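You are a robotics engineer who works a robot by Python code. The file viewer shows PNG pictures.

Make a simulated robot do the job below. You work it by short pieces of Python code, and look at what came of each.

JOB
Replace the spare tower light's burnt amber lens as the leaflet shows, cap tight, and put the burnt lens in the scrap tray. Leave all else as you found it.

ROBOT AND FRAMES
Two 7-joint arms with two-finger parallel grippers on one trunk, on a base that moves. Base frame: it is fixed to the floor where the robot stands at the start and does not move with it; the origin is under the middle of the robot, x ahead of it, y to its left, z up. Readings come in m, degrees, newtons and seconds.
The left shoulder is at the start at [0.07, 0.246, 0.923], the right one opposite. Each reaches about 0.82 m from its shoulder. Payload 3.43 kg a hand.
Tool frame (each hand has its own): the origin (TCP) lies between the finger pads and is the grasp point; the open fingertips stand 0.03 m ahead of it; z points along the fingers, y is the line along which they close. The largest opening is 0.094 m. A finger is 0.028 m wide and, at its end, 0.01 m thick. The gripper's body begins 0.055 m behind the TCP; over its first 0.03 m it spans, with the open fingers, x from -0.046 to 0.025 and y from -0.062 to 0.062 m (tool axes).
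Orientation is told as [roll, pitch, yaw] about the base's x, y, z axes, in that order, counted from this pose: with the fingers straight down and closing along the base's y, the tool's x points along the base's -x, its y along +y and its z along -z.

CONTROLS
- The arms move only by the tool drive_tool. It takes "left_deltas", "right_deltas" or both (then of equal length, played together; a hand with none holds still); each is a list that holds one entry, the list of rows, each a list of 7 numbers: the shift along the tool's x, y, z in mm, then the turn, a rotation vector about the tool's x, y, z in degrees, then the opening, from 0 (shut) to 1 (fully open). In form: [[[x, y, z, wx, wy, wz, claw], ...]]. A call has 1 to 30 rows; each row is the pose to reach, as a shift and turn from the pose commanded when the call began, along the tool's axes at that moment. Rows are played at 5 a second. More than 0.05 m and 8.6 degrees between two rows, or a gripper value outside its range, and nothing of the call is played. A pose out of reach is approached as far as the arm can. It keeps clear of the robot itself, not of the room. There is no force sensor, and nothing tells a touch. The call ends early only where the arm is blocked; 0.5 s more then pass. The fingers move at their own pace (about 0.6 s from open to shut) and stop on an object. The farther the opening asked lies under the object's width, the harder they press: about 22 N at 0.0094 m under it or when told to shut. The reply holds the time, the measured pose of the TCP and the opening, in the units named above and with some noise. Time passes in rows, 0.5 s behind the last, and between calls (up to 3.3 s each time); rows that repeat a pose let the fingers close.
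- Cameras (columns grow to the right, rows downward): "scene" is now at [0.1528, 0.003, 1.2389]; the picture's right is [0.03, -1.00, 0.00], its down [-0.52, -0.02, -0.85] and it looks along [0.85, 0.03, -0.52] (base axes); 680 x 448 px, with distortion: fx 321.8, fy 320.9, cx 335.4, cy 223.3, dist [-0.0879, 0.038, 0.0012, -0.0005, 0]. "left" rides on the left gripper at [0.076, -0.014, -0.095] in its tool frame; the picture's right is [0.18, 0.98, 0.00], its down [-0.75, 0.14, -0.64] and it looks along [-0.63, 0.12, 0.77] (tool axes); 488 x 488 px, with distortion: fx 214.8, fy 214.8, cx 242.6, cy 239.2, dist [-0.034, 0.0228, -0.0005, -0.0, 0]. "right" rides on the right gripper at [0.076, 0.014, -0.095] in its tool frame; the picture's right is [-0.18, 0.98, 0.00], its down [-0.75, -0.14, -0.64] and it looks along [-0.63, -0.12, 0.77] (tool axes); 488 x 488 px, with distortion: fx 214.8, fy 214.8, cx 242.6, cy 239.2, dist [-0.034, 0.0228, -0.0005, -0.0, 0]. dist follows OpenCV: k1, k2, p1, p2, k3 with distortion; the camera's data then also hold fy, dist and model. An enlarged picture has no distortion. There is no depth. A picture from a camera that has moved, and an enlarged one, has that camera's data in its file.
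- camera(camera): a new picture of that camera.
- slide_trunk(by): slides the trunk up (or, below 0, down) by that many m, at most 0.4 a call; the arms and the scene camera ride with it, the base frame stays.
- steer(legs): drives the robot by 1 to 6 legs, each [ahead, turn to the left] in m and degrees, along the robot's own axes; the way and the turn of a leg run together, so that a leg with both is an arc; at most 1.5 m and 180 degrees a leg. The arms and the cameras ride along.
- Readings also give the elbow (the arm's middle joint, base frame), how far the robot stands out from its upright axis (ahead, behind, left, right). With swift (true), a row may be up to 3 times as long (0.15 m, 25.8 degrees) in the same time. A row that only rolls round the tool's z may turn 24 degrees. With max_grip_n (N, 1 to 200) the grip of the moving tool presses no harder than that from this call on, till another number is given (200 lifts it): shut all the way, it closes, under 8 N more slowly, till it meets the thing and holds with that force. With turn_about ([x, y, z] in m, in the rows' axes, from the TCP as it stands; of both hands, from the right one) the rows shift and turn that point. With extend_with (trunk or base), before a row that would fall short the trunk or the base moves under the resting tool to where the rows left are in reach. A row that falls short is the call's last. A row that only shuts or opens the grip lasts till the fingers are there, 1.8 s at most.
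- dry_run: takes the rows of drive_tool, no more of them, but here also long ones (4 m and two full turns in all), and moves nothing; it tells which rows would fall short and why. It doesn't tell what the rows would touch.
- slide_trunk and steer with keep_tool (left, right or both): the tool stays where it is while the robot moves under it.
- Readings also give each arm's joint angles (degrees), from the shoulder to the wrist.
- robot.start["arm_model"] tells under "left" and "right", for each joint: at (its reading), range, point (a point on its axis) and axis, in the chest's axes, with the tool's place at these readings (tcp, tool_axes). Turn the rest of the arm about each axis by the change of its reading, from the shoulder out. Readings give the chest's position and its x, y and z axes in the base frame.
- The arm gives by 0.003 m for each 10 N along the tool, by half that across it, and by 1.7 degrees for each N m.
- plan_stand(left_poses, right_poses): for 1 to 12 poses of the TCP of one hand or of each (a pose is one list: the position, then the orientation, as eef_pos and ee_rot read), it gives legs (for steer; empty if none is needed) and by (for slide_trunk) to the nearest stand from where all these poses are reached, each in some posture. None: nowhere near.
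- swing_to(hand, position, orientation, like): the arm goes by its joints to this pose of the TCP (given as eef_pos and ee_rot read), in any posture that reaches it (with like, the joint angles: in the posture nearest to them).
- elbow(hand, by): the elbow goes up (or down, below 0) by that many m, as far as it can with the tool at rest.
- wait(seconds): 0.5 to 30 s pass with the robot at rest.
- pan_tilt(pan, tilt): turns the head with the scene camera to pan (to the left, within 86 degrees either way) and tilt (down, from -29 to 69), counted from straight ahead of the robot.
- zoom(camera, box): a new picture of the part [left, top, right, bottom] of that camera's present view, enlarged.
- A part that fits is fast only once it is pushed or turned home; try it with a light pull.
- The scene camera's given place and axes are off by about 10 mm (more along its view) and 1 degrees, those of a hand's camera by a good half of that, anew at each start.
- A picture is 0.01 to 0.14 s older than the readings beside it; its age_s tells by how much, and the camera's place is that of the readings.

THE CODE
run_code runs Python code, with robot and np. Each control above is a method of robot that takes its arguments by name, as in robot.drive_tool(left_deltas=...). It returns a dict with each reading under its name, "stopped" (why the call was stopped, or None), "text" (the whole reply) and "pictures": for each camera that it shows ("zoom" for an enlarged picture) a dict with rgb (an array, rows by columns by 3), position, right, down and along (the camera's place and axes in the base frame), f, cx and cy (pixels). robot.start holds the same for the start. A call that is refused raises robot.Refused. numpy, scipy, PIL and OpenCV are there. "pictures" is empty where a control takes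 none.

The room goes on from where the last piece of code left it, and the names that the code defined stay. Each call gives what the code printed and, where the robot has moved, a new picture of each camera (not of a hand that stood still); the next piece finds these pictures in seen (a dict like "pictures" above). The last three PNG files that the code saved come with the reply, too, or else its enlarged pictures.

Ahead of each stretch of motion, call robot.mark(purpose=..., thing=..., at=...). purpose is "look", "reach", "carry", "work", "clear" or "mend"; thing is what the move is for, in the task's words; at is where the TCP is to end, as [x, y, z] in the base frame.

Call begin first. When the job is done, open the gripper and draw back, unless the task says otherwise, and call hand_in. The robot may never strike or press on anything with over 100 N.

Request:
begin()

```text
The code runs in /workdir/runs/start0.
time_s: 0.0
left_eef_pos: [0.5019, 0.1793, 1.1518]
left_ee_rot: [0.0, 0.0, 0.0]
left_gripper_width: 0.0937
left_joint angles: [155.3, 0.0, 17.2, 41.3, 56.8, -153.3, 77.0]
left_elbow: [0.2186, 0.2358, 1.1717]
right_eef_pos: [0.3773, -0.1953, 1.134]
right_ee_rot: [0.1, 0.0, 0.1]
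right_gripper_width: 0.094
right_joint angles: [169.6, 31.0, 50.3, 83.1, 28.8, -146.2, 98.3]
right_elbow: [0.1399, -0.3755, 1.1735]
trunk travel left (down, up): [-0.503, 0.337]
robot x, y, heading: [0.001, 0.0008, 0.3]
stands out: [0.555, 0.272, 0.309, 0.457]
chest position: [0.0006, 0.0005, 0.9223]
chest axes: [[1.0, 0.0, -0.0001], [0.0, 1.0, 0.0], [0.0001, 0.0, 1.0]]
head pan, tilt: [1.7, 31.4]
at 0 s; pictures: scene, right, left
```

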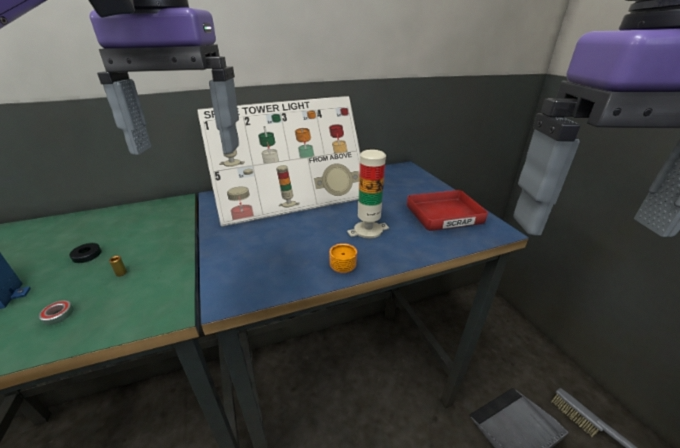

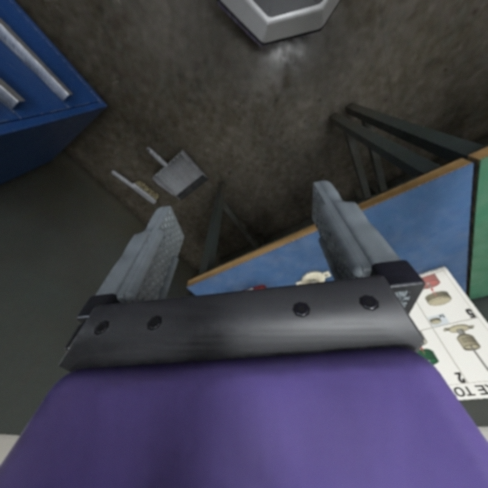

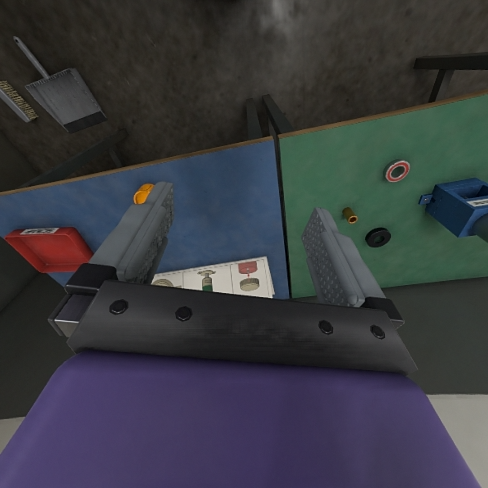

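```python
from PIL import Image
import cv2, json
def save(p,name):
    Image.fromarray(np.asarray(p['rgb']).astype(np.uint8)).save(name)
print(robot.start.keys())
for k,v in robot.start.items():
    if k not in('pictures','text'): print(k,v)
for c,p in robot.start['pictures'].items():
    print(c,{k:v for k,v in p.items() if k!='rgb'})
r=robot.zoom(camera='scene',box=[190,90,370,230]); save(r['pictures']['zoom'],'z1.png'); print(r['text']); print({k:v for k,v in r['pictures']['zoom'].items() if k!='rgb'}, r['pictures']['zoom']['rgb'].shape)
r=robot.zoom(camera='scene',box=[310,140,430,280]); save(r['pictures']['zoom'],'z2.png')
```

```text
dict_keys(['stopped', 'text', 'time_s', 'left_eef_pos', 'left_ee_rot', 'left_gripper_width', 'left_joint angles', 'left_elbow', 'right_eef_pos', 'right_ee_rot', 'right_gripper_width', 'right_joint angles', 'right_elbow', 'trunk travel left (down, up)', 'robot x, y, heading', 'stands out', 'chest position', 'chest axes', 'head pan, tilt', 'pictures', 'arm_model'])
stopped None
time_s 0.0
left_eef_pos [0.5019, 0.1793, 1.1518]
left_ee_rot [0.0, 0.0, 0.0]
left_gripper_width 0.0937
left_joint angles [155.3, 0.0, 17.2, 41.3, 56.8, -153.3, 77.0]
left_elbow [0.2186, 0.2358, 1.1717]
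right_eef_pos [0.3773, -0.1953, 1.134]
right_ee_rot [0.1, 0.0, 0.1]
right_gripper_width 0.094
right_joint angles [169.6, 31.0, 50.3, 83.1, 28.8, -146.2, 98.3]
right_elbow [0.1399, -0.3755, 1.1735]
trunk travel left (down, up) [-0.503, 0.337]
robot x, y, heading [0.001, 0.0008, 0.3]
stands out [0.555, 0.272, 0.309, 0.457]
chest position [0.0006, 0.0005, 0.9223]
chest axes [[1.0, 0.0, -0.0001], [0.0, 1.0, 0.0], [0.0001, 0.0, 1.0]]
head pan, tilt [1.7, 31.4]
arm_model {'left': {'at': [155.33, 0.0, 17.17, 41.25, 56.82, -153.32, 77.0], 'range': [[-66.0, 170.0], [-23.0, 147.0], [-147.0, 147.0], [2.0, 144.0], [-164.0, 164.0], [-164.0, 164.0], [-172.0, 172.0]], 'point': [[0.0699, 0.1771, 0.0001], [0.0699, 0.2463, 0.0001], [0.1061, 0.2463, 0.079], [0.2165, 0.2376, 0.2514], [0.3001, 0.2234, 0.323], [0.5017, 0.1791, 0.4186], [0.5017, 0.1791, 0.3636]], 'axis': [[0.0, -1.0, 0.0], [-0.9088, 0.0, 0.4173], [-0.4173, -0.0001, -0.9088], [0.2682, 0.9554, -0.1232], [-0.8863, 0.1945, -0.4204], [-0.8441, -0.1946, 0.4996], [-0.0006, 0.0, 1.0]], 'slides': [False, False, False, False, False, False, False], 'tcp': [0.5018, 0.1791, 0.2286], 'tool_axes': [[-1.0, 0.0001, -0.0006], [0.0002, 1.0, 0.0], [0.0006, 0.0, -1.0]]}, 'right': {'at': [169.6, 31.04, 50.3, 83.08, 28.77, -146.19, 98.31], 'range': [[-66.0, 170.0], [-23.0, 147.0], [-147.0, 147.0], [2.0, 144.0], [-164.0, 164.0], [-164.0, 164.0], [-172.0, 172.0]], 'point': [[0.0699, -0.177, 0.0001], [0.0699, -0.2462, 0.0001], [0.0833, -0.291, 0.0733], [0.1354, -0.376, 0.2523], [0.2138, -0.3301, 0.3162], [0.3761, -0.1954, 0.4013], [0.3761, -0.1953, 0.3463]], 'axis': [[0.0, -1.0, 0.0], [0.9836, 0.0, -0.1804], [0.1546, -0.5156, 0.8428], [-0.6973, 0.5474, 0.4627], [0.7134, 0.5924, 0.3744], [0.8573, 0.1272, -0.4989], [0.0014, 0.0009, -1.0]], 'slides': [False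, False, False, False, False, False, False], 'tcp': [0.3763, -0.1952, 0.2113], 'tool_axes': [[-1.0, -0.0018, -0.0014], [-0.0018, 1.0, 0.0009], [0.0014, 0.0009, -1.0]]}}
scene {'position': array([0.1528, 0.003 , 1.2389]), 'right': array([ 0.0298, -0.9996,  0.    ]), 'down': array([-0.5216, -0.0155, -0.853 ]), 'along': array([ 0.8527,  0.0254, -0.5218]), 'f': 321.8, 'cx': 335.4, 'cy': 223.3, 'fy': 320.9, 'dist': array([-0.0879,  0.038 ,  0.0012, -0.0005,  0.    ]), 'model': 'radial', 'age_s': 0.036}
right {'position': array([ 0.2993, -0.1812,  1.2287]), 'right': array([0.1821, 0.9832, 0.002 ]), 'down': array([ 0.7528, -0.1408,  0.643 ]), 'along': array([ 0.6325, -0.1156, -0.7659]), 'f': 214.8, 'cx': 242.6, 'cy': 239.2, 'fy': 214.8, 'dist': array([-0.034 ,  0.0228, -0.0005, -0.    ,  0.    ]), 'model': 'radial', 'age_s': 0.035}
left {'position': array([0.4266, 0.1652, 1.2455]), 'right': array([-1.854e-01,  9.826e-01,  6.000e-04]), 'down': array([0.7537, 0.1418, 0.6418]), 'along': array([ 0.6307,  0.1194, -0.7668]), 'f': 214.8, 'cx': 242.6, 'cy': 239.2, 'fy': 214.8, 'dist': array([-0.034 ,  0.0228, -0.0005, -0.    ,  0.    ]), 'model': 'radial', 'age_s': 0.049}
3.10 times; it has an f, cx and cy of its own
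{'position': array([0.1528, 0.003 , 1.2389]), 'right': array([ 0.0298, -0.9996,  0.    ]), 'down': array([-0.5216, -0.0155, -0.853 ]), 'along': array([ 0.8527,  0.0254, -0.5218]), 'f': 998.8, 'cx': 517.7, 'cy': 428.1, 'age_s': 0.036} (449, 680, 3)
at 0 s; pictures: z1.png, z2.png
```

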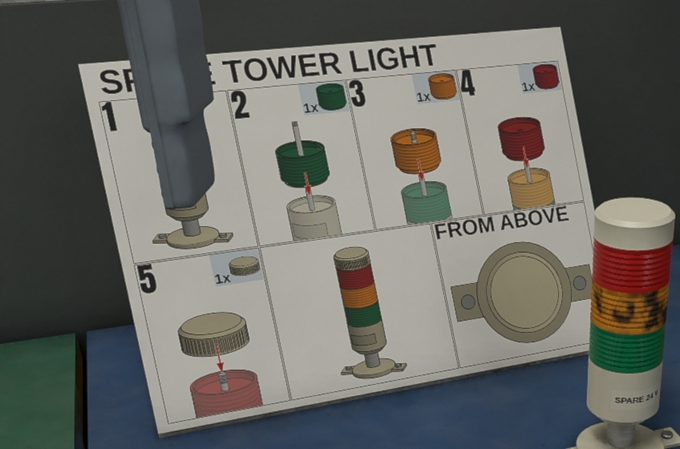

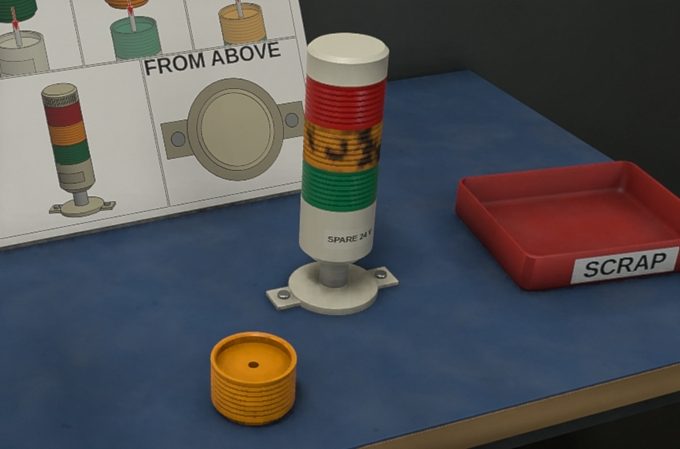

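```python
Z={}
def zoom(cam,box,name):
    r=robot.zoom(camera=cam,box=box); p=r['pictures']['zoom']; save(p,name+'.png'); Z[name]=p; return p
zoom('scene',[235,100,330,165],'a')
zoom('scene',[205,160,300,228],'b')
zoom('scene',[280,100,370,165],'c')
```

```text
at 0 s; pictures: a.png, b.png, c.png
```

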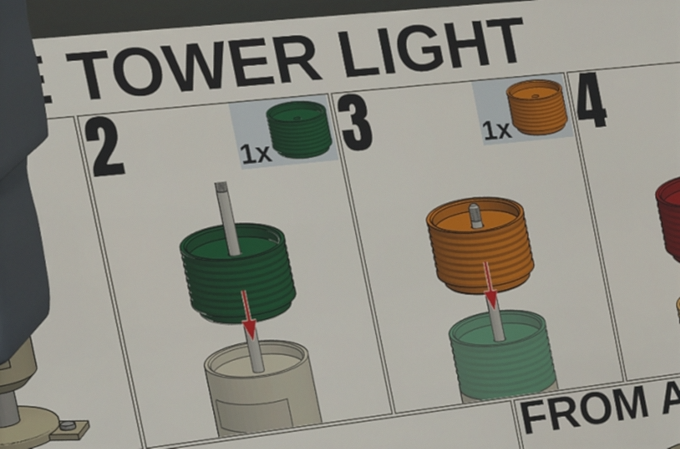

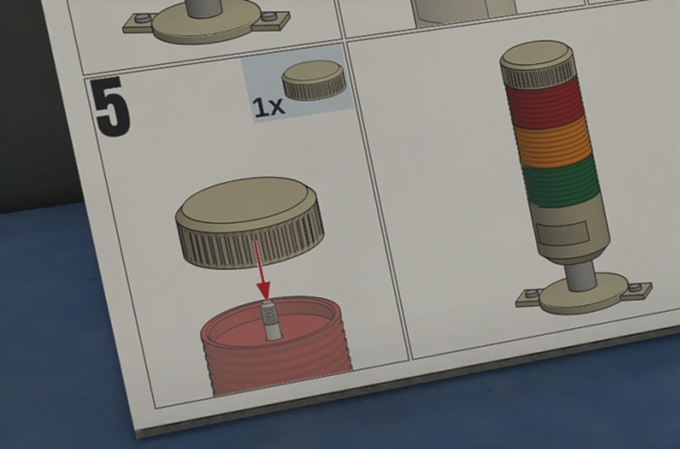

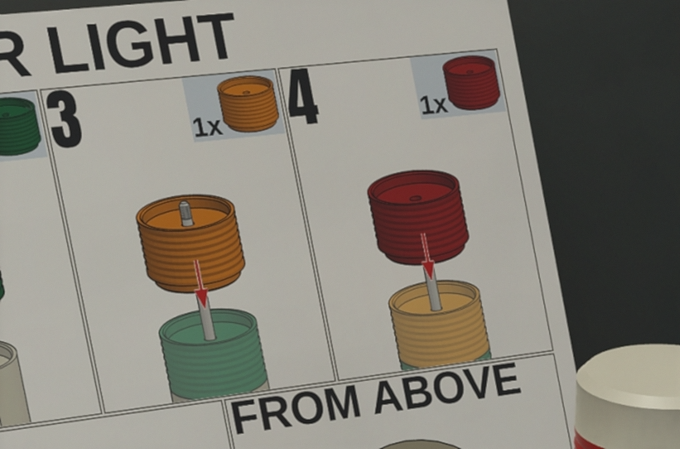

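```python
zoom('scene',[320,145,430,245],'tower')
zoom('scene',[305,232,385,284],'lens')
zoom('scene',[395,180,505,250],'tray')
for k in ['tower','lens','tray']: print({a:v for a,v in Z[k].items() if a!='rgb'})
```

```text
{'position': array([0.1528, 0.003 , 1.2389]), 'right': array([ 0.0298, -0.9996,  0.    ]), 'down': array([-0.5216, -0.0155, -0.853 ]), 'along': array([ 0.8527,  0.0254, -0.5218]), 'f': 1423.2, 'cx': 162.0, 'cy': 352.2, 'age_s': 0.036}
{'position': array([0.1528, 0.003 , 1.2389]), 'right': array([ 0.0298, -0.9996,  0.    ]), 'down': array([-0.5216, -0.0155, -0.853 ]), 'along': array([ 0.8527,  0.0254, -0.5218]), 'f': 2723.4, 'cx': 257.9, 'cy': -71.1, 'age_s': 0.036}
{'position': array([0.1528, 0.003 , 1.2389]), 'right': array([ 0.0298, -0.9996,  0.    ]), 'down': array([-0.5216, -0.0155, -0.853 ]), 'along': array([ 0.8527,  0.0254, -0.5218]), 'f': 1916.2, 'cx': -356.0, 'cy': 276.0, 'age_s': 0.036}
at 0 s; pictures: tower.png, lens.png, tray.png
```

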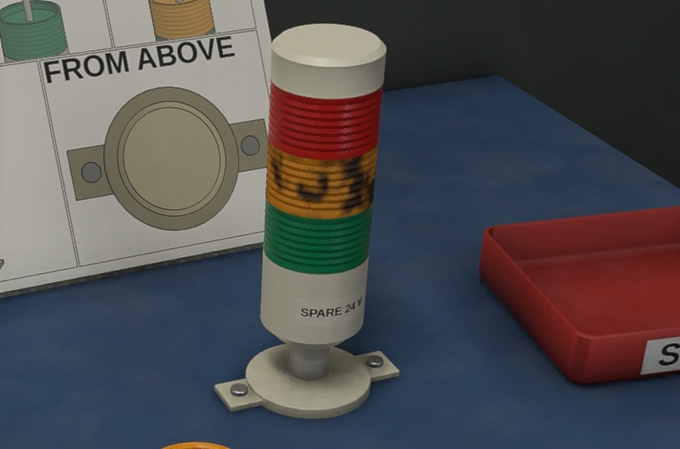

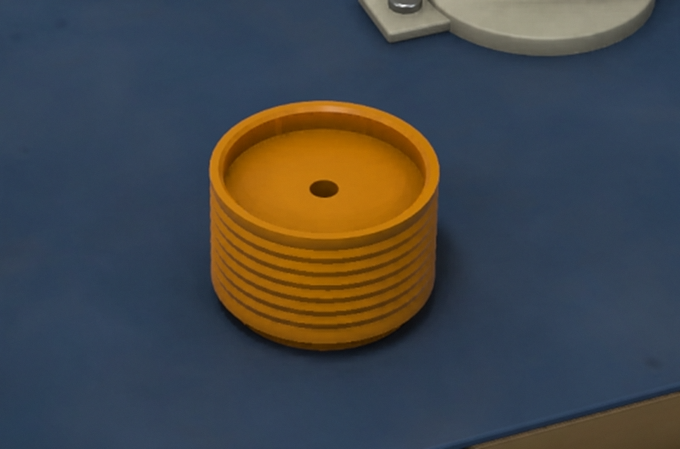

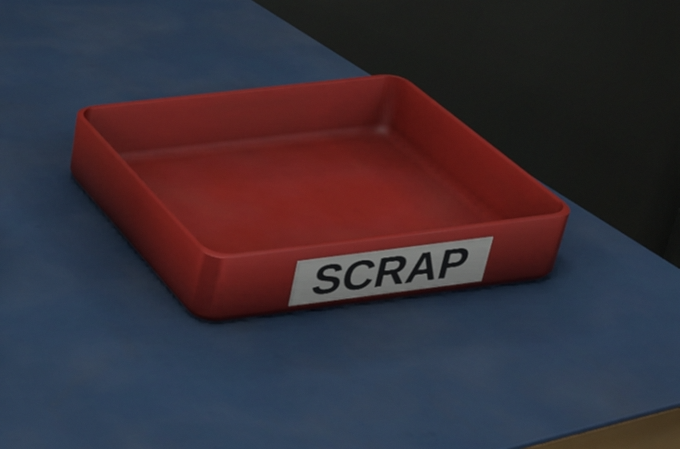

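```python
zoom('left',[0,170,180,300],'L1')
zoom('left',[240,110,440,260],'L2')
zoom('right',[170,190,400,320],'R1')
```

```text
at 0 s; pictures: L1.png, L2.png, R1.png
```

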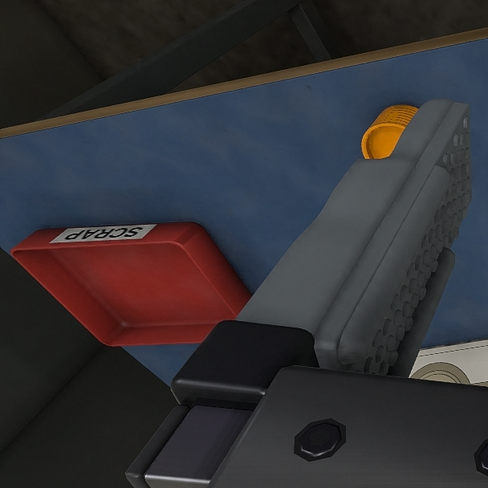

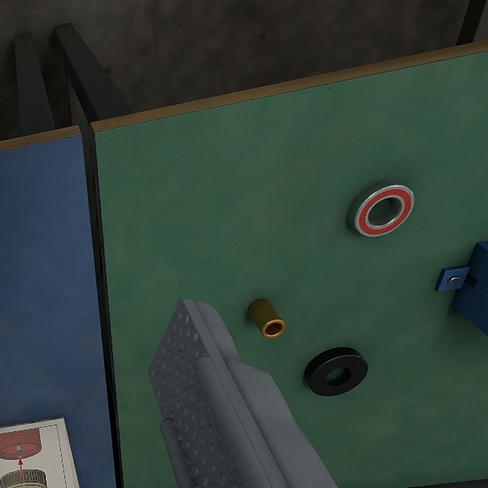

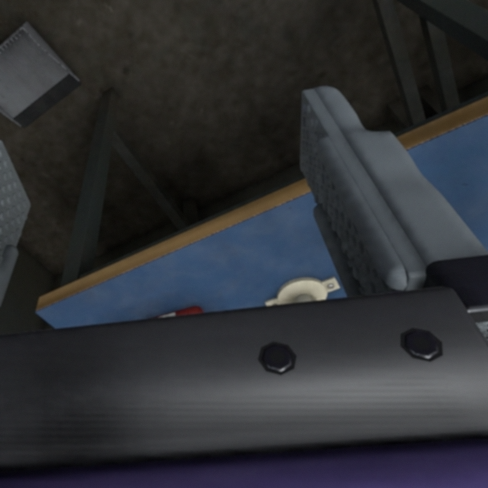

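```python
zoom('scene',[20,220,230,360],'S2')
zoom('scene',[380,150,560,280],'S3')
for k in ['L1','L2','R1','S2','S3']: print(k,{a:v for a,v in Z[k].items() if a!='rgb'},Z[k]['rgb'].shape)
```

```text
L1 {'position': array([0.4266, 0.1652, 1.2455]), 'right': array([-1.854e-01,  9.826e-01,  6.000e-04]), 'down': array([0.7537, 0.1418, 0.6418]), 'along': array([ 0.6307,  0.1194, -0.7668]), 'f': 578.4, 'cx': 656.9, 'cy': 255.1, 'age_s': 0.049} (488, 488, 3)
L2 {'position': array([0.4266, 0.1652, 1.2455]), 'right': array([-1.854e-01,  9.826e-01,  6.000e-04]), 'down': array([0.7537, 0.1418, 0.6418]), 'along': array([ 0.6307,  0.1194, -0.7668]), 'f': 517.6, 'cx': 6.3, 'cy': 375.9, 'age_s': 0.049} (488, 488, 3)
R1 {'position': array([ 0.2993, -0.1812,  1.2287]), 'right': array([0.1821, 0.9832, 0.002 ]), 'down': array([ 0.7528, -0.1408,  0.643 ]), 'along': array([ 0.6325, -0.1156, -0.7659]), 'f': 450.7, 'cx': 153.4, 'cy': 210.1, 'age_s': 0.035} (488, 488, 3)
S2 {'position': array([0.1528, 0.003 , 1.2389]), 'right': array([ 0.0298, -0.9996,  0.    ]), 'down': array([-0.5216, -0.0155, -0.853 ]), 'along': array([ 0.8527,  0.0254, -0.5218]), 'f': 971.3, 'cx': 1000.9, 'cy': 13.6, 'age_s': 0.036} (449, 680, 3)
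S3 {'position': array([0.1528, 0.003 , 1.2389]), 'right': array([ 0.0298, -0.9996,  0.    ]), 'down': array([-0.5216, -0.0155, -0.853 ]), 'along': array([ 0.8527,  0.0254, -0.5218]), 'f': 1065.4, 'cx': -121.4, 'cy': 254.3, 'age_s': 0.036} (449, 680, 3)
at 0 s; pictures: S2.png, S3.png
```

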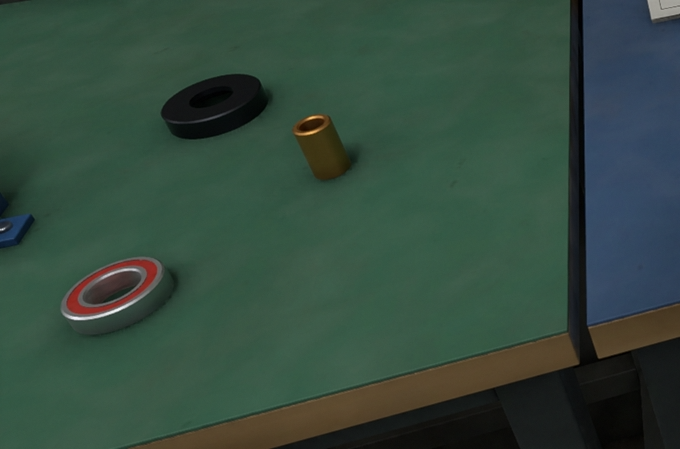

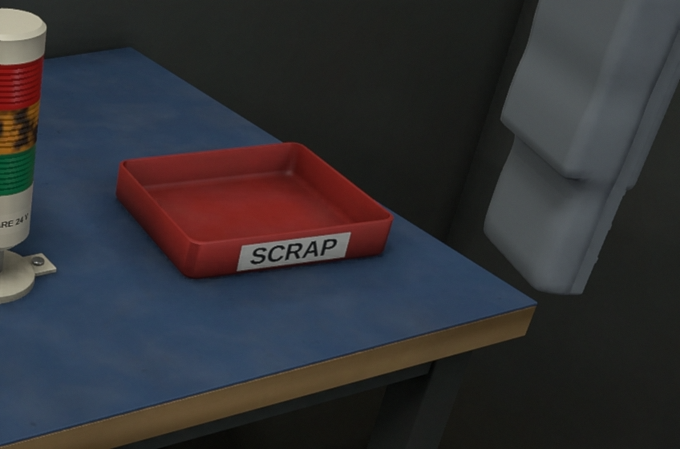

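```python
def ray(p,u,v):
    if 'dist' in p and p.get('dist') is not None:
        K=np.array([[p['f'],0,p['cx']],[0,p.get('fy',p['f']),p['cy']],[0,0,1.]])
        x,y=cv2.undistortPoints(np.array([[[u,v]]],float),K,np.array(p['dist'],float))[0,0]
    else:
        x=(u-p['cx'])/p['f']; y=(v-p['cy'])/p['f']
    d=np.array(p['along'])+x*np.array(p['right'])+y*np.array(p['down'])
    return np.array(p['position'],float),d/np.linalg.norm(d)
def tri(*obs):
    A=np.zeros((3,3));b=np.zeros(3);R=[]
    for p,u,v in obs:
        o,d=ray(p,u,v);M=np.eye(3)-np.outer(d,d);A+=M;b+=M@o;R.append((o,M))
    X=np.linalg.solve(A,b)
    return X.round(4),[round(float(np.linalg.norm(M@(X-o))),4) for o,M in R]
def onz(p,u,v,z):
    o,d=ray(p,u,v);return o+d*(z-o[2])/d[2]
def proj(p,X):
    X=np.atleast_2d(X)-np.array(p['position'])
    c=np.stack([X@np.array(p['right']),X@np.array(p['down']),X@np.array(p['along'])],1)
    x=c[:,0]/c[:,2];y=c[:,1]/c[:,2]
    if p.get('dist') is not None:
        k1,k2,p1,p2,k3=p['dist'];r2=x*x+y*y;rad=1+k1*r2+k2*r2*r2+k3*r2**3
        x,y=x*rad+2*p1*x*y+p2*(r2+2*x*x),y*rad+p1*(r2+2*y*y)+2*p2*x*y
    return np.stack([p['cx']+p['f']*x,p['cy']+p.get('fy',p['f'])*y],1)
print('bearing',tri((Z['S2'],112,286),(Z['L2'],385,211)))
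print('bush',tri((Z['S2'],312,125),(Z['L2'],273,328)))
print('black',tri((Z['S2'],212,96),(Z['L2'],339,376)))
print('green corner',tri((Z['S2'],568,332),(Z['L2'],95,131)))
print('blue corner L',tri((Z['S2'],588,326),(Z['L2'],79,134)))
print('blue corner R',tri((Z['S3'],537,304),(Z['R1'],37,312)))
print('tray FL',tri((Z['S3'],192,243),(Z['L1'],186,243)))
print('tray FR',tri((Z['S3'],391,216),(Z['L1'],12,251)))
print('tray BR',tri((Z['S3'],296,143),(Z['L1'],108,345)))
print('screw L',tri((Z['tower'],239,389),(Z['R1'],331,285)))
```

```text
bearing (array([0.5407, 0.5308, 0.8046]), [0.0048, 0.0048])
bush (array([0.656 , 0.4744, 0.8354]), [0.0049, 0.0049])
black (array([0.7138, 0.5944, 0.8137]), [0.0051, 0.0051])
green corner (array([0.5283, 0.2614, 0.7903]), [0.0027, 0.0027])
blue corner L (array([0.5319, 0.2496, 0.7922]), [0.0038, 0.0038])
blue corner R (array([ 0.8114, -0.4555,  0.8048]), [0.0028, 0.0028])
tray FL (array([ 0.8436, -0.2085,  0.8257]), [0.005, 0.005])
tray FR (array([ 0.88  , -0.3684,  0.8305]), [0.0054, 0.0054])
tray BR (array([ 1.008 , -0.3342,  0.8309]), [0.0055, 0.0055])
screw L (array([ 0.8392, -0.0199,  0.7975]), [0.0023, 0.0023])
at 0 s; pictures: none, as the robot has not moved
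```

```python
zt=0.795
T=Z['tower']
s1=onz(T,239,389,zt+0.006);s2=onz(T,375,361,zt+0.006);print(s1,s2,(s1+s2)/2,np.linalg.norm(s1-s2))
c=(s1+s2)/2
for z in np.arange(0.80,1.06,0.02): print(round(z,2),proj(T,[c[0],c[1],z]).round(0))
L=Z['lens']
for h in [0.035,0.04,0.045]:
    a=onz(L,210,172,zt+h);b=onz(L,439,172,zt+h);f=onz(L,324,247,zt+h);g=onz(L,324,100,zt+h);print(h,(a+b)/2,(f+g)/2,np.linalg.norm(a-b),np.linalg.norm(f-g))
print(onz(L,322,350,zt))
S=robot.start['pictures']['scene']
for n,uv in dict(FL=(201,325),FR=(527,239),BR=(411,162),BL=(198,194),leafL=(221,226),leafR=(358,205)).items(): print(n,onz(S,*uv,zt))
for n,uv in dict(FL=(192,243),FR=(391,216),BR=(296,143),BL=(120,162)).items(): print(n,onz(Z['S3'],*uv,zt+0.03))
```

```text
[ 0.82981228 -0.02041659  0.801     ] [ 0.8622598  -0.10026894  0.801     ] [ 0.84603604 -0.06034276  0.801     ] 0.08619302823525318
0.8 [[308. 376.]]
0.82 [[310. 346.]]
0.84 [[312. 316.]]
0.86 [[314. 285.]]
0.88 [[316. 252.]]
0.9 [[318. 219.]]
0.92 [[320. 185.]]
0.94 [[322. 151.]]
0.96 [[325. 115.]]
0.98 [[327.  78.]]
1.0 [[329.  40.]]
1.02 [[332.   1.]]
1.04 [[334. -40.]]
0.035 [0.70457405 0.00270695 0.83      ] [0.70512828 0.00283751 0.83      ] 0.05750445225123638 0.061736977269420235
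0.04 [0.697827   0.00271054 0.835     ] [0.69837445 0.00283949 0.835     ] 0.056801291915564614 0.06098206192007557
0.045 [0.69107995 0.00271412 0.84      ] [0.69162061 0.00284148 0.84      ] 0.056098131579892865 0.06022714657073068
[0.67754723 0.00264417 0.795     ]
FL [0.5264402  0.25156485 0.795     ]
FR [ 0.81740849 -0.45955293  0.795     ]
BR [ 1.3457115  -0.25602846  0.795     ]
BL [1.04393989 0.46479214 0.795     ]
leafL [0.85580144 0.32550526 0.795     ]
leafR [ 0.98277239 -0.03827106  0.795     ]
FL [ 0.85265108 -0.21371997  0.825     ]
FR [ 0.89928566 -0.38027562  0.825     ]
BR [ 1.03176484 -0.34576941  0.825     ]
BL [ 0.98876738 -0.18158482  0.825     ]
at 0 s; pictures: none, as the robot has not moved
```

```python
from scipy.spatial.transform import Rotation as Rot
from scipy.optimize import least_squares
AM=robot.start['arm_model']
R0=np.diag([-1.,1,-1])
def rpy2R(rpy): return Rot.from_euler('xyz',rpy,degrees=True).as_matrix()@R0
def R2rpy(R): return Rot.from_matrix(R@R0.T).as_euler('xyz',degrees=True)
def fk(h,q,pts=False):
    m=AM[h];R=np.eye(3);t=np.zeros(3);P=[]
    for i in range(7):
        a=np.array(m['axis'][i]);a=a/np.linalg.norm(a);p=np.array(m['point'][i])
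        P.append(R@p+t)
        Ri=Rot.from_rotvec(a*np.radians(q[i]-m['at'][i])).as_matrix()
        t=t+R@(p-Ri@p);R=R@Ri
    X=R@np.array(m['tcp'])+t;RR=R@np.array(m['tool_axes']).T
    return (X,RR,P) if pts else (X,RR)
def ik(h,X,R,q0,w=0.0005):
    rg=np.array(AM[h]['range']);q0=np.clip(np.array(q0,float),rg[:,0]+1,rg[:,1]-1)
    def f(q):
        x,r=fk(h,q);return np.r_[(x-X)*10,Rot.from_matrix(r@R.T).as_rotvec(),w*np.radians(q-q0)*10]
    s=least_squares(f,q0,bounds=(rg[:,0],rg[:,1]));x,r=fk(h,s.x)
    return s.x,np.linalg.norm(x-X),np.degrees(np.linalg.norm(Rot.from_matrix(r@R.T).as_rotvec()))
Rr=robot.start['pictures']['right'];Ll=robot.start['pictures']['left']
for z in (0.0,0.1,0.2,0.3): print(z,[onz(Rr,*uv,z).round(3) for uv in [(262,44),(325,27),(338,5),(222,3)]])
print('dustpan',[onz(S,*uv,0).round(2) for uv in [(470,415),(515,390),(560,392),(640,447)]])
print('legs',[onz(Ll,*uv,0).round(2) for uv in [(252,100),(267,97)]],[onz(Rr,*uv,0).round(2) for uv in [(335,115),(350,107),(220,185)]])
print('blue cart',[onz(Rr,107,107,z).round(2) for z in (0.5,0.8)],onz(Rr,65,150,0).round(2))
tw=[0.846,-0.06]
print(robot.plan_stand(left_poses=[[*tw,1.0,0,0,0],[*tw,1.08,0,0,0]],right_poses=[[*tw,0.94,0,0,0],[*tw,1.08,0,0,0],[0.70,0,0.83,0,0,0],[0.94,-0.28,0.84,0,0,0]]))
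```

```text
0.0 [array([ 0.261, -0.087,  0.   ]), array([0.259, 0.173, 0.   ]), array([0.208, 0.217, 0.   ]), array([ 0.118, -0.227,  0.   ])]
0.1 [array([ 0.264, -0.095,  0.1  ]), array([0.262, 0.144, 0.1  ]), array([0.216, 0.185, 0.1  ]), array([ 0.133, -0.223,  0.1  ])]
0.2 [array([ 0.267, -0.103,  0.2  ]), array([0.265, 0.115, 0.2  ]), array([0.223, 0.152, 0.2  ]), array([ 0.148, -0.219,  0.2  ])]
0.3 [array([ 0.27, -0.11,  0.3 ]), array([0.269, 0.086, 0.3  ]), array([0.231, 0.12 , 0.3  ]), array([ 0.163, -0.216,  0.3  ])]
dustpan [array([ 0.79, -0.49,  0.  ]), array([ 0.89, -0.71,  0.  ]), array([ 0.89, -0.89,  0.  ]), array([ 0.7 , -1.06,  0.  ])]
legs [array([0.56, 0.24, 0.  ]), array([0.54, 0.31, 0.  ])] [array([ 0.59,  0.24, -0.  ]), array([0.57, 0.31, 0.  ]), array([ 0.86, -0.42,  0.  ])]
blue cart [array([ 0.33, -0.59,  0.5 ]), array([ 0.32, -0.42,  0.8 ])] [ 0.49 -1.22  0.  ]
{'stopped': None, 'text': 'legs: [[0.0, -11.3], [0.3824, 0.0], [0.0, 11.3]]\nby: 0.2', 'legs': [[0.0, -11.3], [0.3824, 0.0], [0.0, 11.3]], 'by': 0.2, 'pictures': {}}
at 0 s; pictures: scene
```

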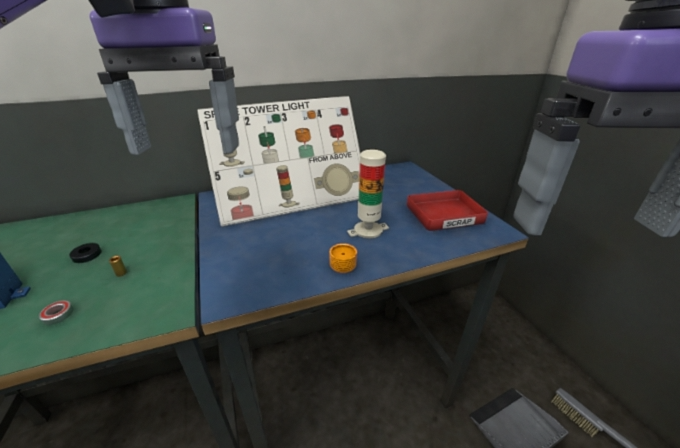

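```python
def tochest(X,R,st):
    x,y,h,z=st;Rh=Rot.from_euler('z',h,degrees=True).as_matrix()
    return Rh.T@(np.array(X)-np.array([x,y,z])),Rh.T@R
for st in [(0.37,-0.08,5,0.9223),(0.37,-0.08,5,1.0),(0.39,-0.09,8,0.97)]:
    print('stand',st)
    for h,poses in (('left',[([.846,-.06,1.07],-30),([.846,-.06,1.01],-30),([.78,.18,1.1],-30)]),('right',[([.846,-.06,1.06],30),([.846,-.06,.93],30),([.765,-.17,.84],30),([.93,-.27,.85],30),([.70,0,.84],30)])):
        q=AM[h]['at']
        for X,yaw in poses:
            q,e,a=ik(h,*tochest(X,rpy2R([0,0,yaw]),st),q)
            print(h,X,q.round(0),round(e,4),round(a,1),fk(h,q,True)[2][3].round(2))
```

```text
stand (0.37, -0.08, 5, 0.9223)
left [0.846, -0.06, 1.07] [ 156.  -16.   29.   49.   46. -128.   43.] 0.0 0.0 [0.21 0.15 0.24]
left [0.846, -0.06, 1.01] [ 159.  -16.   28.   64.   39. -110.   32.] 0.0 0.0 [0.19 0.15 0.25]
left [0.78, 0.18, 1.1] [ 170.   25.   35.   80.   21. -131.   39.] 0.0 0.0 [0.14 0.35 0.26]
right [0.846, -0.06, 1.06] [ 144.    6.   64.   61.   11. -130.   71.] 0.0 0.0 [ 0.25 -0.25  0.23]
right [0.846, -0.06, 0.93] [ 137.   14.   64.   84.  -12. -104.   65.] 0.0 0.0 [ 0.28 -0.29  0.2 ]
right [0.765, -0.17, 0.84] [140.  41.  58. 122. -29. -91.  68.] 0.0 0.0 [ 0.23 -0.42  0.17]
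right [0.93, -0.27, 0.85] [ 129.   42.   55.   90.  -30. -102.   44.] 0.0 0.0 [ 0.26 -0.42  0.13]
right [0.7, 0, 0.84] [139.   8.  69. 109. -22. -81.  80.] 0.0 0.0 [ 0.27 -0.26  0.21]
stand (0.37, -0.08, 5, 1.0)
left [0.846, -0.06, 1.07] [ 158.  -13.   31.   68.   33. -105.   32.] 0.0 0.0 [0.2  0.16 0.25]
left [0.846, -0.06, 1.01] [158. -14.  30.  77.  28. -92.  26.] 0.0 0.0 [0.2  0.16 0.25]
left [0.78, 0.18, 1.1] [ 170.   31.   33.   96.    6. -114.   34.] 0.0 0.0 [0.14 0.38 0.25]
right [0.846, -0.06, 1.06] [ 140.   12.   64.   77.   -3. -113.   66.] 0.0 0.0 [ 0.27 -0.28  0.21]
right [0.846, -0.06, 0.93] [131.  16.  61.  91. -23. -92.  63.] 0.0 0.0 [ 0.3  -0.3   0.18]
right [0.765, -0.17, 0.84] [134.  39.  52. 126. -44. -78.  68.] 0.0 0.0 [ 0.26 -0.41  0.15]
right [0.93, -0.27, 0.85] [124.  42.  51.  93. -39. -90.  41.] 0.0 0.0 [ 0.27 -0.42  0.11]
right [0.7, 0, 0.84] [131.   5.  64. 112. -35. -70.  81.] 0.0 0.0 [ 0.3  -0.25  0.18]
stand (0.39, -0.09, 8, 0.97)
left [0.846, -0.06, 1.07] [ 161.  -14.   34.   65.   36. -111.   34.] 0.0 0.0 [0.19 0.16 0.25]
left [0.846, -0.06, 1.01] [161. -14.  33.  76.  31. -97.  27.] 0.0 0.0 [0.18 0.16 0.25]
left [0.78, 0.18, 1.1] [ 170.   30.   37.   92.   11. -120.   35.] 0.0 0.0 [0.14 0.38 0.25]
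right [0.846, -0.06, 1.06] [ 144.   14.   65.   78.    1. -117.   71.] 0.0 0.0 [ 0.25 -0.29  0.23]
right [0.846, -0.06, 0.93] [135.  19.  62.  95. -19. -95.  68.] 0.0 0.0 [ 0.28 -0.32  0.19]
right [0.765, -0.17, 0.84] [139.  43.  54. 130. -38. -83.  73.] 0.0 0.0 [ 0.23 -0.43  0.16]
right [0.93, -0.27, 0.85] [130.  49.  51. 101. -37. -95.  47.] 0.0 0.0 [ 0.24 -0.45  0.12]
right [0.7, 0, 0.84] [136.   7.  67. 115. -30. -73.  85.] 0.0 0.0 [ 0.28 -0.26  0.2 ]
at 0 s; pictures: none, as the robot has not moved
```

```python
robot.mark(purpose='reach',thing='spare tower light',at=[0.85,0.14,1.15])
r=robot.steer(legs=[[0.17,-28],[0.21,33]]);print(r['text'])
r=robot.pan_tilt(pan=-3,tilt=43);print(r['text'])
```

```text
time_s: 3.9
left_eef_pos: [0.8493, 0.1447, 1.1517]
left_ee_rot: [0.0, -0.1, 5.2]
left_gripper_width: 0.0937
left_joint angles: [155.3, 0.0, 17.1, 41.2, 56.9, -153.3, 77.0]
left_elbow: [0.5596, 0.1785, 1.1732]
right_eef_pos: [0.7569, -0.2393, 1.1325]
right_ee_rot: [0.1, -0.1, 5.3]
right_gripper_width: 0.094
right_joint angles: [169.6, 31.0, 50.1, 83.1, 28.7, -146.0, 98.1]
right_elbow: [0.5361, -0.4419, 1.1737]
trunk travel left (down, up): [-0.503, 0.337]
robot x, y, heading: [0.3672, -0.0787, 5.3]
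stands out: [0.555, 0.272, 0.309, 0.457]
chest position: [0.3637, -0.0795, 0.9228]
chest axes: [[0.9959, 0.0903, 0.0003], [-0.0903, 0.9959, 0.0002], [-0.0003, -0.0003, 1.0]]
head pan, tilt: [1.7, 31.4]
time_s: 5.1
left_eef_pos: [0.8497, 0.1451, 1.1515]
left_ee_rot: [0.0, -0.1, 5.2]
left_gripper_width: 0.0937
left_joint angles: [155.3, 0.0, 17.1, 41.2, 56.9, -153.3, 77.0]
left_elbow: [0.5596, 0.1785, 1.1732]
right_eef_pos: [0.7573, -0.239, 1.1323]
right_ee_rot: [0.1, -0.1, 5.3]
right_gripper_width: 0.094
right_joint angles: [169.6, 31.0, 50.1, 83.1, 28.7, -146.0, 98.1]
right_elbow: [0.5361, -0.4419, 1.1737]
trunk travel left (down, up): [-0.503, 0.337]
robot x, y, heading: [0.3671, -0.0787, 5.3]
stands out: [0.555, 0.272, 0.309, 0.456]
chest position: [0.3641, -0.0793, 0.9228]
chest axes: [[0.9959, 0.0905, -0.0001], [-0.0905, 0.9959, 0.0], [0.0001, 0.0, 1.0]]
head pan, tilt: [-3.1, 43.0]
at 5 s; pictures: scene, right, left
```

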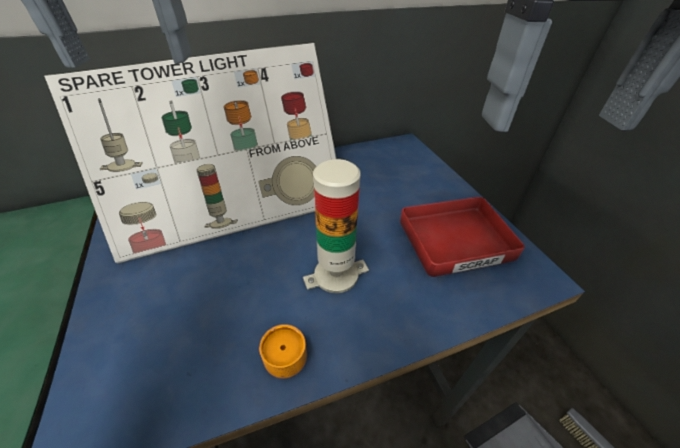

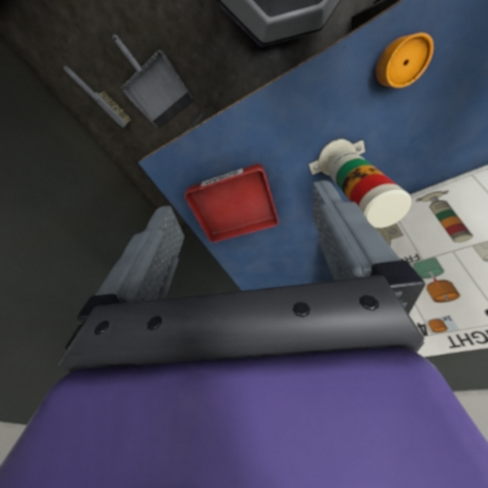

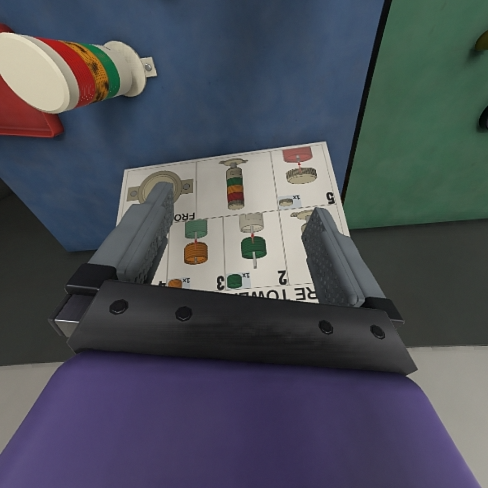

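```python
S1=seen['scene'];R1=seen['right'];L1=seen['left']
zoom('scene',[290,150,390,300],'st')
zoom('left',[0,0,165,140],'lt')
zoom('right',[305,125,420,240],'rt')
for k in ['st','lt','rt']: print(k,{a:v for a,v in Z[k].items() if a!='rgb'},Z[k]['rgb'].shape)
```

```text
st {'position': array([ 0.5086, -0.0714,  1.2191]), 'right': array([ 0.0368, -0.9993,  0.    ]), 'down': array([-0.6815, -0.0251, -0.7313]), 'along': array([ 0.7309,  0.027 , -0.682 ]), 'f': 953.4, 'cx': 326.1, 'cy': 219.6, 'age_s': 0.026} (449, 680, 3)
lt {'position': array([0.7742, 0.1232, 1.2464]), 'right': array([-0.2712,  0.9626,  0.0022]), 'down': array([0.7389, 0.2067, 0.6414]), 'along': array([ 0.6169,  0.1756, -0.7672]), 'f': 636.2, 'cx': 718.3, 'cy': 745.4, 'age_s': 0.04} (488, 488, 3)
rt {'position': array([ 0.6804, -0.231 ,  1.2291]), 'right': array([0.0909, 0.9959, 0.0012]), 'down': array([ 0.7623, -0.0704,  0.6433]), 'along': array([ 0.6408, -0.0575, -0.7656]), 'f': 895.0, 'cx': -260.6, 'cy': 482.5, 'age_s': 0.026} (488, 488, 3)
at 5 s; pictures: st.png, lt.png, rt.png
```

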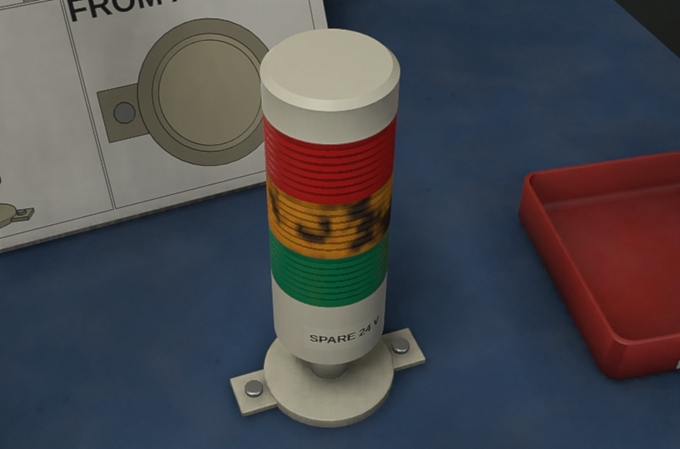

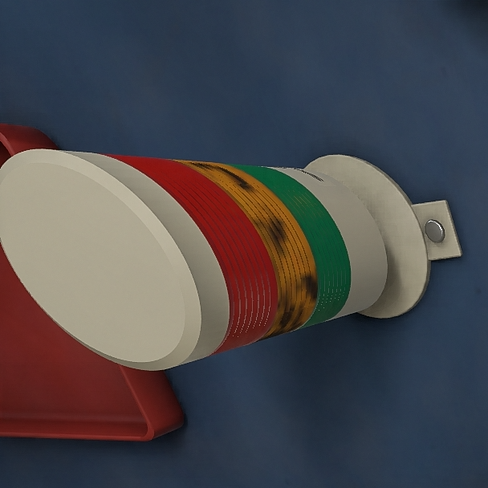

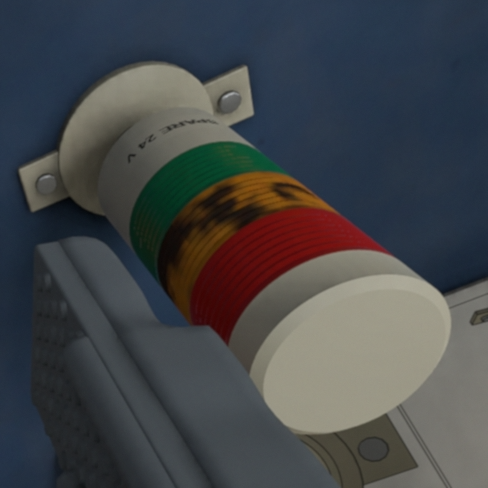

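```python
zoom('scene',[245,315,325,385],'sl')
zoom('right',[365,20,447,102],'rl')
zoom('scene',[60,65,270,180],'leaf')
```

```text
at 5 s; pictures: sl.png, rl.png, leaf.png
```

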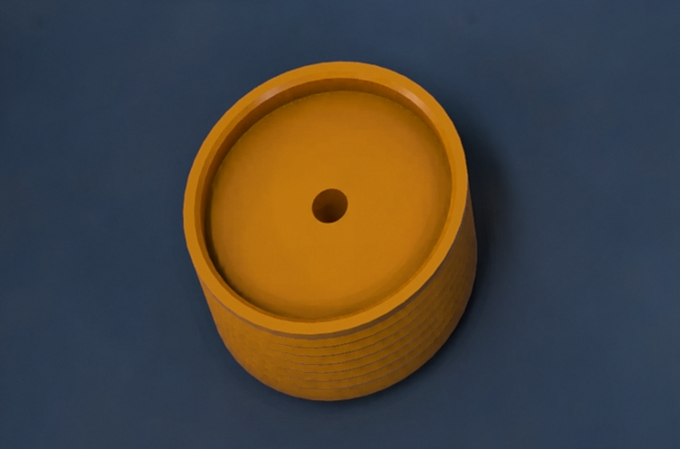

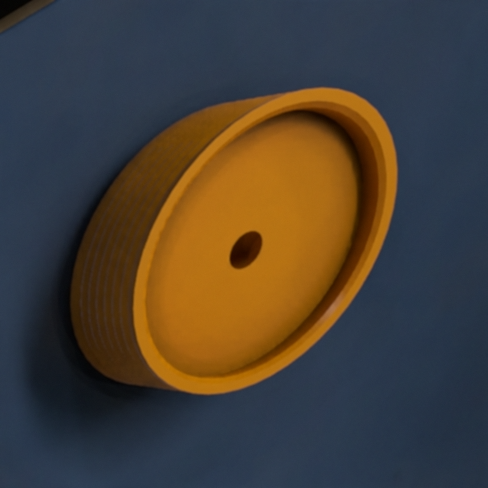

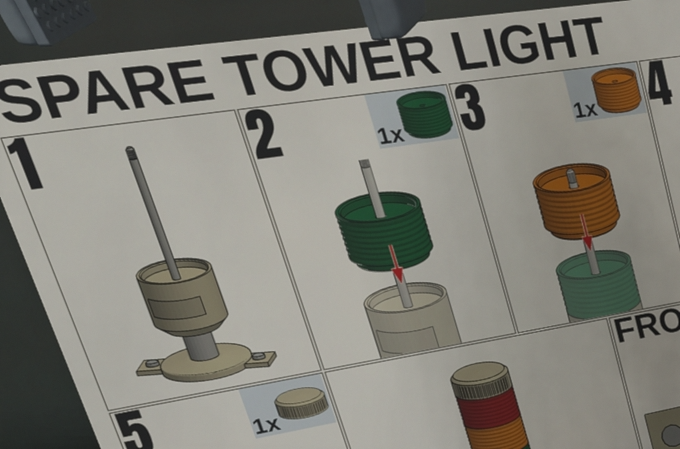

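```python
from scipy.ndimage import map_coordinates, gaussian_filter
CAL={'scene':np.zeros(6),'left':np.zeros(6),'right':np.zeros(6)}
def corr(p,e):
    B=np.stack([p['right'],p['down'],p['along']],1).astype(float)
    U,_,Vt=np.linalg.svd(B);B=U@Vt
    q=dict(p);q['position']=np.array(p['position'])+B@e[:3];B2=B@Rot.from_rotvec(e[3:]).as_matrix()
    q['right'],q['down'],q['along']=B2.T;return q
CAMOF={'tower':'scene','lens':'scene','tray':'scene','S2':'scene','S3':'scene','st':'scene','sl':'scene','L1':'left','L2':'left','lt':'left','R1':'right','rt':'right','rl':'right'}
def C(n): return corr(Z[n],CAL[CAMOF[n]])
def zoom(cam,box,name):
    r=robot.zoom(camera=cam,box=[int(round(b)) for b in box]); p=r['pictures']['zoom']; save(p,name+'.png'); Z[name]=p; CAMOF[name]=cam; return p
PTS={'sL':[('tower',239,389),('st',254,387),('lt',436,231),('rt',230,101)],
 'sR':[('tower',375,361),('st',401,345),('rt',45,184)],
 'hole':[('lens',324,188.5),('sl',329.5,205.5),('rl',246,250)],
 'bear':[('S2',112,286),('L2',385,211)],'bush':[('S2',312,125),('L2',273,328)],'blk':[('S2',212,96),('L2',339,376)],
 'cR':[('S3',537,304),('R1',37,312)],'cL':[('S2',588,326),('L2',79,134)],
 'tabL1':[('st',230,378),('lt',446,200),('rt',247,65),('tower',215,385)],
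 'tabR1':[('st',426,359),('rt',19,168),('tower',399,372)],
}
# circle points: name -> list of (pic,[uv...])
CIR={'capflat':[('st',[(267,66),(330,28),(394,62),(330,99)]),('lt',[(45,163),(120,210),(168,270),(180,340),(140,363)]),('rt',[(264,390),(290,330),(370,286),(440,310)]),('tower',[(277,42),(328,23),(381,45),(328,60)])],
 'capbot':[('st',[(330,144),(280,131),(380,132)]),('lt',[(110,156),(170,200),(215,256),(229,310),(222,347)]),('rt',[(230,340),(270,282),(340,251),(385,252)]),('tower',[(325,99),(285,94),(370,95)])],
 'redbot':[('st',[(330,204),(285,192),(375,193)]),('lt',[(180,163),(235,200),(272,260),(277,310)]),('rt',[(195,290),(230,238),(290,209)]),('tower',[(322,160),(280,153),(365,155)])],
 'ambbot':[('st',[(330,259),(290,250),(370,249)]),('lt',[(240,171),(290,213),(315,262),(316,305)]),('rt',[(160,255),(190,202),(250,172)]),('tower',[(318,219),(280,212),(360,214)])],
 'grnbot':[('st',[(330,307),(290,298),(368,297)]),('lt',[(285,174),(330,215),(351,265),(345,303)]),('rt',[(131,225),(160,170),(215,142)]),('tower',[(315,274),(278,267),(355,268)])],
}
def circ_res(p,uv,c,r):
    # image distance from uv to projected horizontal circle
    out=[]
    for u,v in uv:
        X=onz(p,u,v,c[2]);a=np.arctan2(X[1]-c[1],X[0]-c[0])+np.linspace(-.25,.25,3)*0
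        a=a[0]
        for it in range(3):
            P=proj(p,np.array([[c[0]+r*np.cos(t),c[1]+r*np.sin(t),c[2]] for t in (a,a+1e-3)]));t=(P[1]-P[0])/1e-3
            d=np.array([u,v])-P[0];a+=np.clip(d@t/(t@t),-.3,.3)
        out.append((d[0]*t[1]-d[1]*t[0])/np.linalg.norm(t))
    return np.array(out)
SIG={'scene':np.array([.006,.006,.010,*np.radians([.7,.7,.7])]),'left':np.array([.0035,.0035,.006,*np.radians([.4,.4,.4])]),'right':np.array([.0035,.0035,.006,*np.radians([.4,.4,.4])])}
def bundle():
    pn=list(PTS);cn=list(CIR)
    x0=np.r_[np.concatenate([CAL[c] for c in CAL]),np.concatenate([tri(*[(C(n),u,v) for n,u,v in PTS[k]])[0] for k in pn]),0.846,-0.06,np.concatenate([[z,0.03] for z in [1.0,0.98,0.945,0.91,0.875][:len(cn)]])]
    def f(x):
        cal={c:x[6*i:6*i+6] for i,c in enumerate(CAL)};res=[cal[c]/SIG[c] for c in cal]
        cache={}
        def cc(n):
            if n not in cache: cache[n]=corr(Z[n],cal[CAMOF[n]])
            return cache[n]
        o=18
        for k in pn:
            for n,u,v in PTS[k]: res.append((proj(cc(n),x[o:o+3])[0]-[u,v])/(Z[n]['f']*0.002))
            o+=3
        cx,cy=x[o:o+2];o+=2
        for k in cn:
            for n,uv in CIR[k]: res.append(circ_res(cc(n),uv,[cx,cy,x[o]],x[o+1])/(Z[n]['f']*0.002))
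            o+=2
        return np.concatenate(res)
    s=least_squares(f,x0,loss='soft_l1',x_scale=0.01,max_nfev=25);x=s.x
    for i,c in enumerate(CAL): CAL[c]=x[6*i:6*i+6];print(c,(x[6*i:6*i+3]*1000).round(1),np.degrees(x[6*i+3:6*i+6]).round(2))
    sd=np.sqrt(np.diag(np.linalg.inv(s.jac.T@s.jac)))
    o=18
    for k in pn: print(k,x[o:o+3].round(4),sd[o:o+3].round(4));o+=3
    print('axis',x[o:o+2].round(4),sd[o:o+2].round(4));o+=2
    for k in cn: print(k,x[o:o+2].round(4),sd[o:o+2].round(4));o+=2
    print('rms',np.sqrt(np.mean(s.fun**2)),np.abs(s.fun).max());return s
s=bundle()
```

```text
scene [-4.2 -4.8 14.5] [-0.33  0.57 -0.11]
left [ 1.5 -3.9  0.8] [-0.54 -0.34 -0.33]
right [-3.4  0.4 -5.3] [ 0.26 -0.03 -0.15]
sL [ 0.8246 -0.0219  0.8053] [0.0039 0.0038 0.0055]
sR [ 0.857  -0.1009  0.8044] [0.0043 0.0037 0.0059]
hole [6.994e-01 6.000e-04 8.325e-01] [0.004  0.0037 0.0048]
bear [0.5407 0.5136 0.8132] [0.006  0.01   0.0098]
bush [0.6561 0.4639 0.8383] [0.0086 0.0097 0.0104]
blk [0.7125 0.5802 0.8172] [0.0119 0.0145 0.0131]
cR [ 0.8258 -0.4658  0.7941] [0.0197 0.0138 0.0157]
cL [0.5339 0.2438 0.7975] [0.0047 0.0047 0.0077]
tabL1 [ 0.8088 -0.0128  0.8162] [0.0039 0.0037 0.0057]
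tabR1 [ 0.8485 -0.1141  0.8031] [0.0042 0.0037 0.0058]
axis [ 0.8404 -0.0604] [0.0038 0.0036]
capflat [0.9988 0.0251] [0.0044 0.0003]
capbot [0.98   0.0286] [0.0045 0.0005]
redbot [0.9482 0.0284] [0.0046 0.0006]
ambbot [0.9152 0.0278] [0.0048 0.0006]
grnbot [0.8839 0.0279] [0.005  0.0007]
rms 1.6056241967040286 13.075685143813928
at 5 s; pictures: none, as the robot has not moved
```

```python
del PTS['tabL1']
s=bundle()
def state():
    return ST
ST=r
def tool(h,r=None):
    r=r or ST
    return np.array(r[h+'_eef_pos']),rpy2R(r[h+'_ee_rot'])
def chest(r=None):
    r=r or ST
    return np.array(r['chest position']),np.array(r['chest axes']).T
def ikw(h,X,R,q0,r=None):
    c,A=chest(r);return ik(h,A.T@(np.array(X)-c),A.T@R,q0)
q=ST['left_joint angles']
for yaw in [5,-30,-60,-100,-140,-180,-200,-215]:
    q,e,a=ikw('left',[.84,-.06,1.02],rpy2R([0,0,yaw]),q);print(yaw,q.round(0),round(e,4),round(a,2))
```

```text
scene [-3.6 -4.1 14.2] [-0.25  0.54 -0.02]
left [ 1.1 -4.2 -0. ] [-0.51 -0.33 -0.31]
right [-2.4  0.5 -4.6] [ 0.36 -0.1  -0.28]
sL [ 0.8237 -0.0223  0.8059] [0.0039 0.0035 0.0054]
sR [ 0.8561 -0.1011  0.805 ] [0.0042 0.0034 0.0058]
hole [6.991e-01 3.000e-04 8.325e-01] [0.0039 0.0035 0.0047]
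bear [0.5393 0.5116 0.8157] [0.0062 0.0101 0.0099]
bush [0.654  0.4618 0.8409] [0.0088 0.0098 0.0105]
blk [0.7096 0.5769 0.8206] [0.0122 0.0147 0.0132]
cR [ 0.8227 -0.4638  0.7957] [0.0197 0.0135 0.0156]
cL [0.5326 0.2431 0.7994] [0.0047 0.0046 0.0077]
tabR1 [ 0.8477 -0.1143  0.8037] [0.0042 0.0034 0.0057]
axis [ 0.8395 -0.0608] [0.0038 0.0033]
capflat [0.9992 0.0251] [0.0043 0.0003]
capbot [0.9804 0.0285] [0.0044 0.0005]
redbot [0.9487 0.0284] [0.0045 0.0006]
ambbot [0.9158 0.0278] [0.0047 0.0006]
grnbot [0.8846 0.0279] [0.0049 0.0007]
rms 0.6998400022573605 4.4728954613996015
5 [ 161.  -20.   21.   62.   48. -113.   64.] 0.0 0.0
-30 [ 159.  -16.   28.   62.   40. -112.   33.] 0.0 0.0
-60 [ 157.  -12.   34.   62.   33. -112.    7.] 0.0 0.0
-100 [ 152.   -7.   43.   62.   24. -113.  -27.] 0.0 0.0
-140 [ 147.   -2.   53.   62.   14. -116.  -59.] 0.0 0.0
-180 [ 141.    1.   65.   62.    6. -121.  -91.] 0.0 0.0
-200 [ 137.    3.   70.   62.    2. -124. -107.] 0.0 0.0
-215 [ 135.    4.   75.   62.   -0. -127. -118.] 0.0 0.0
at 5 s; pictures: none, as the robot has not moved
```

```python
zoom('left',[110,175,200,285],'lf1')
zoom('left',[280,200,370,310],'lf2')
for n in ['lf1','lf2']:
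    X,R=tool('left');p=C(n)
    for sy in (-1,1):
        print(n,sy,proj(p,[X+R@np.array([x,sy*0.0468,0.03]) for x in (-.014,0,.014)]).round(0).tolist())
```

```text
lf1 -1 [[326.0, 202.0], [324.0, 127.0], [322.0, 41.0]]
lf1 1 [[888.0, 286.0], [919.0, 221.0], [954.0, 148.0]]
lf2 -1 [[-426.0, 91.0], [-428.0, 15.0], [-431.0, -70.0]]
lf2 1 [[135.0, 175.0], [166.0, 110.0], [201.0, 37.0]]
at 5 s; pictures: lf1.png, lf2.png
```

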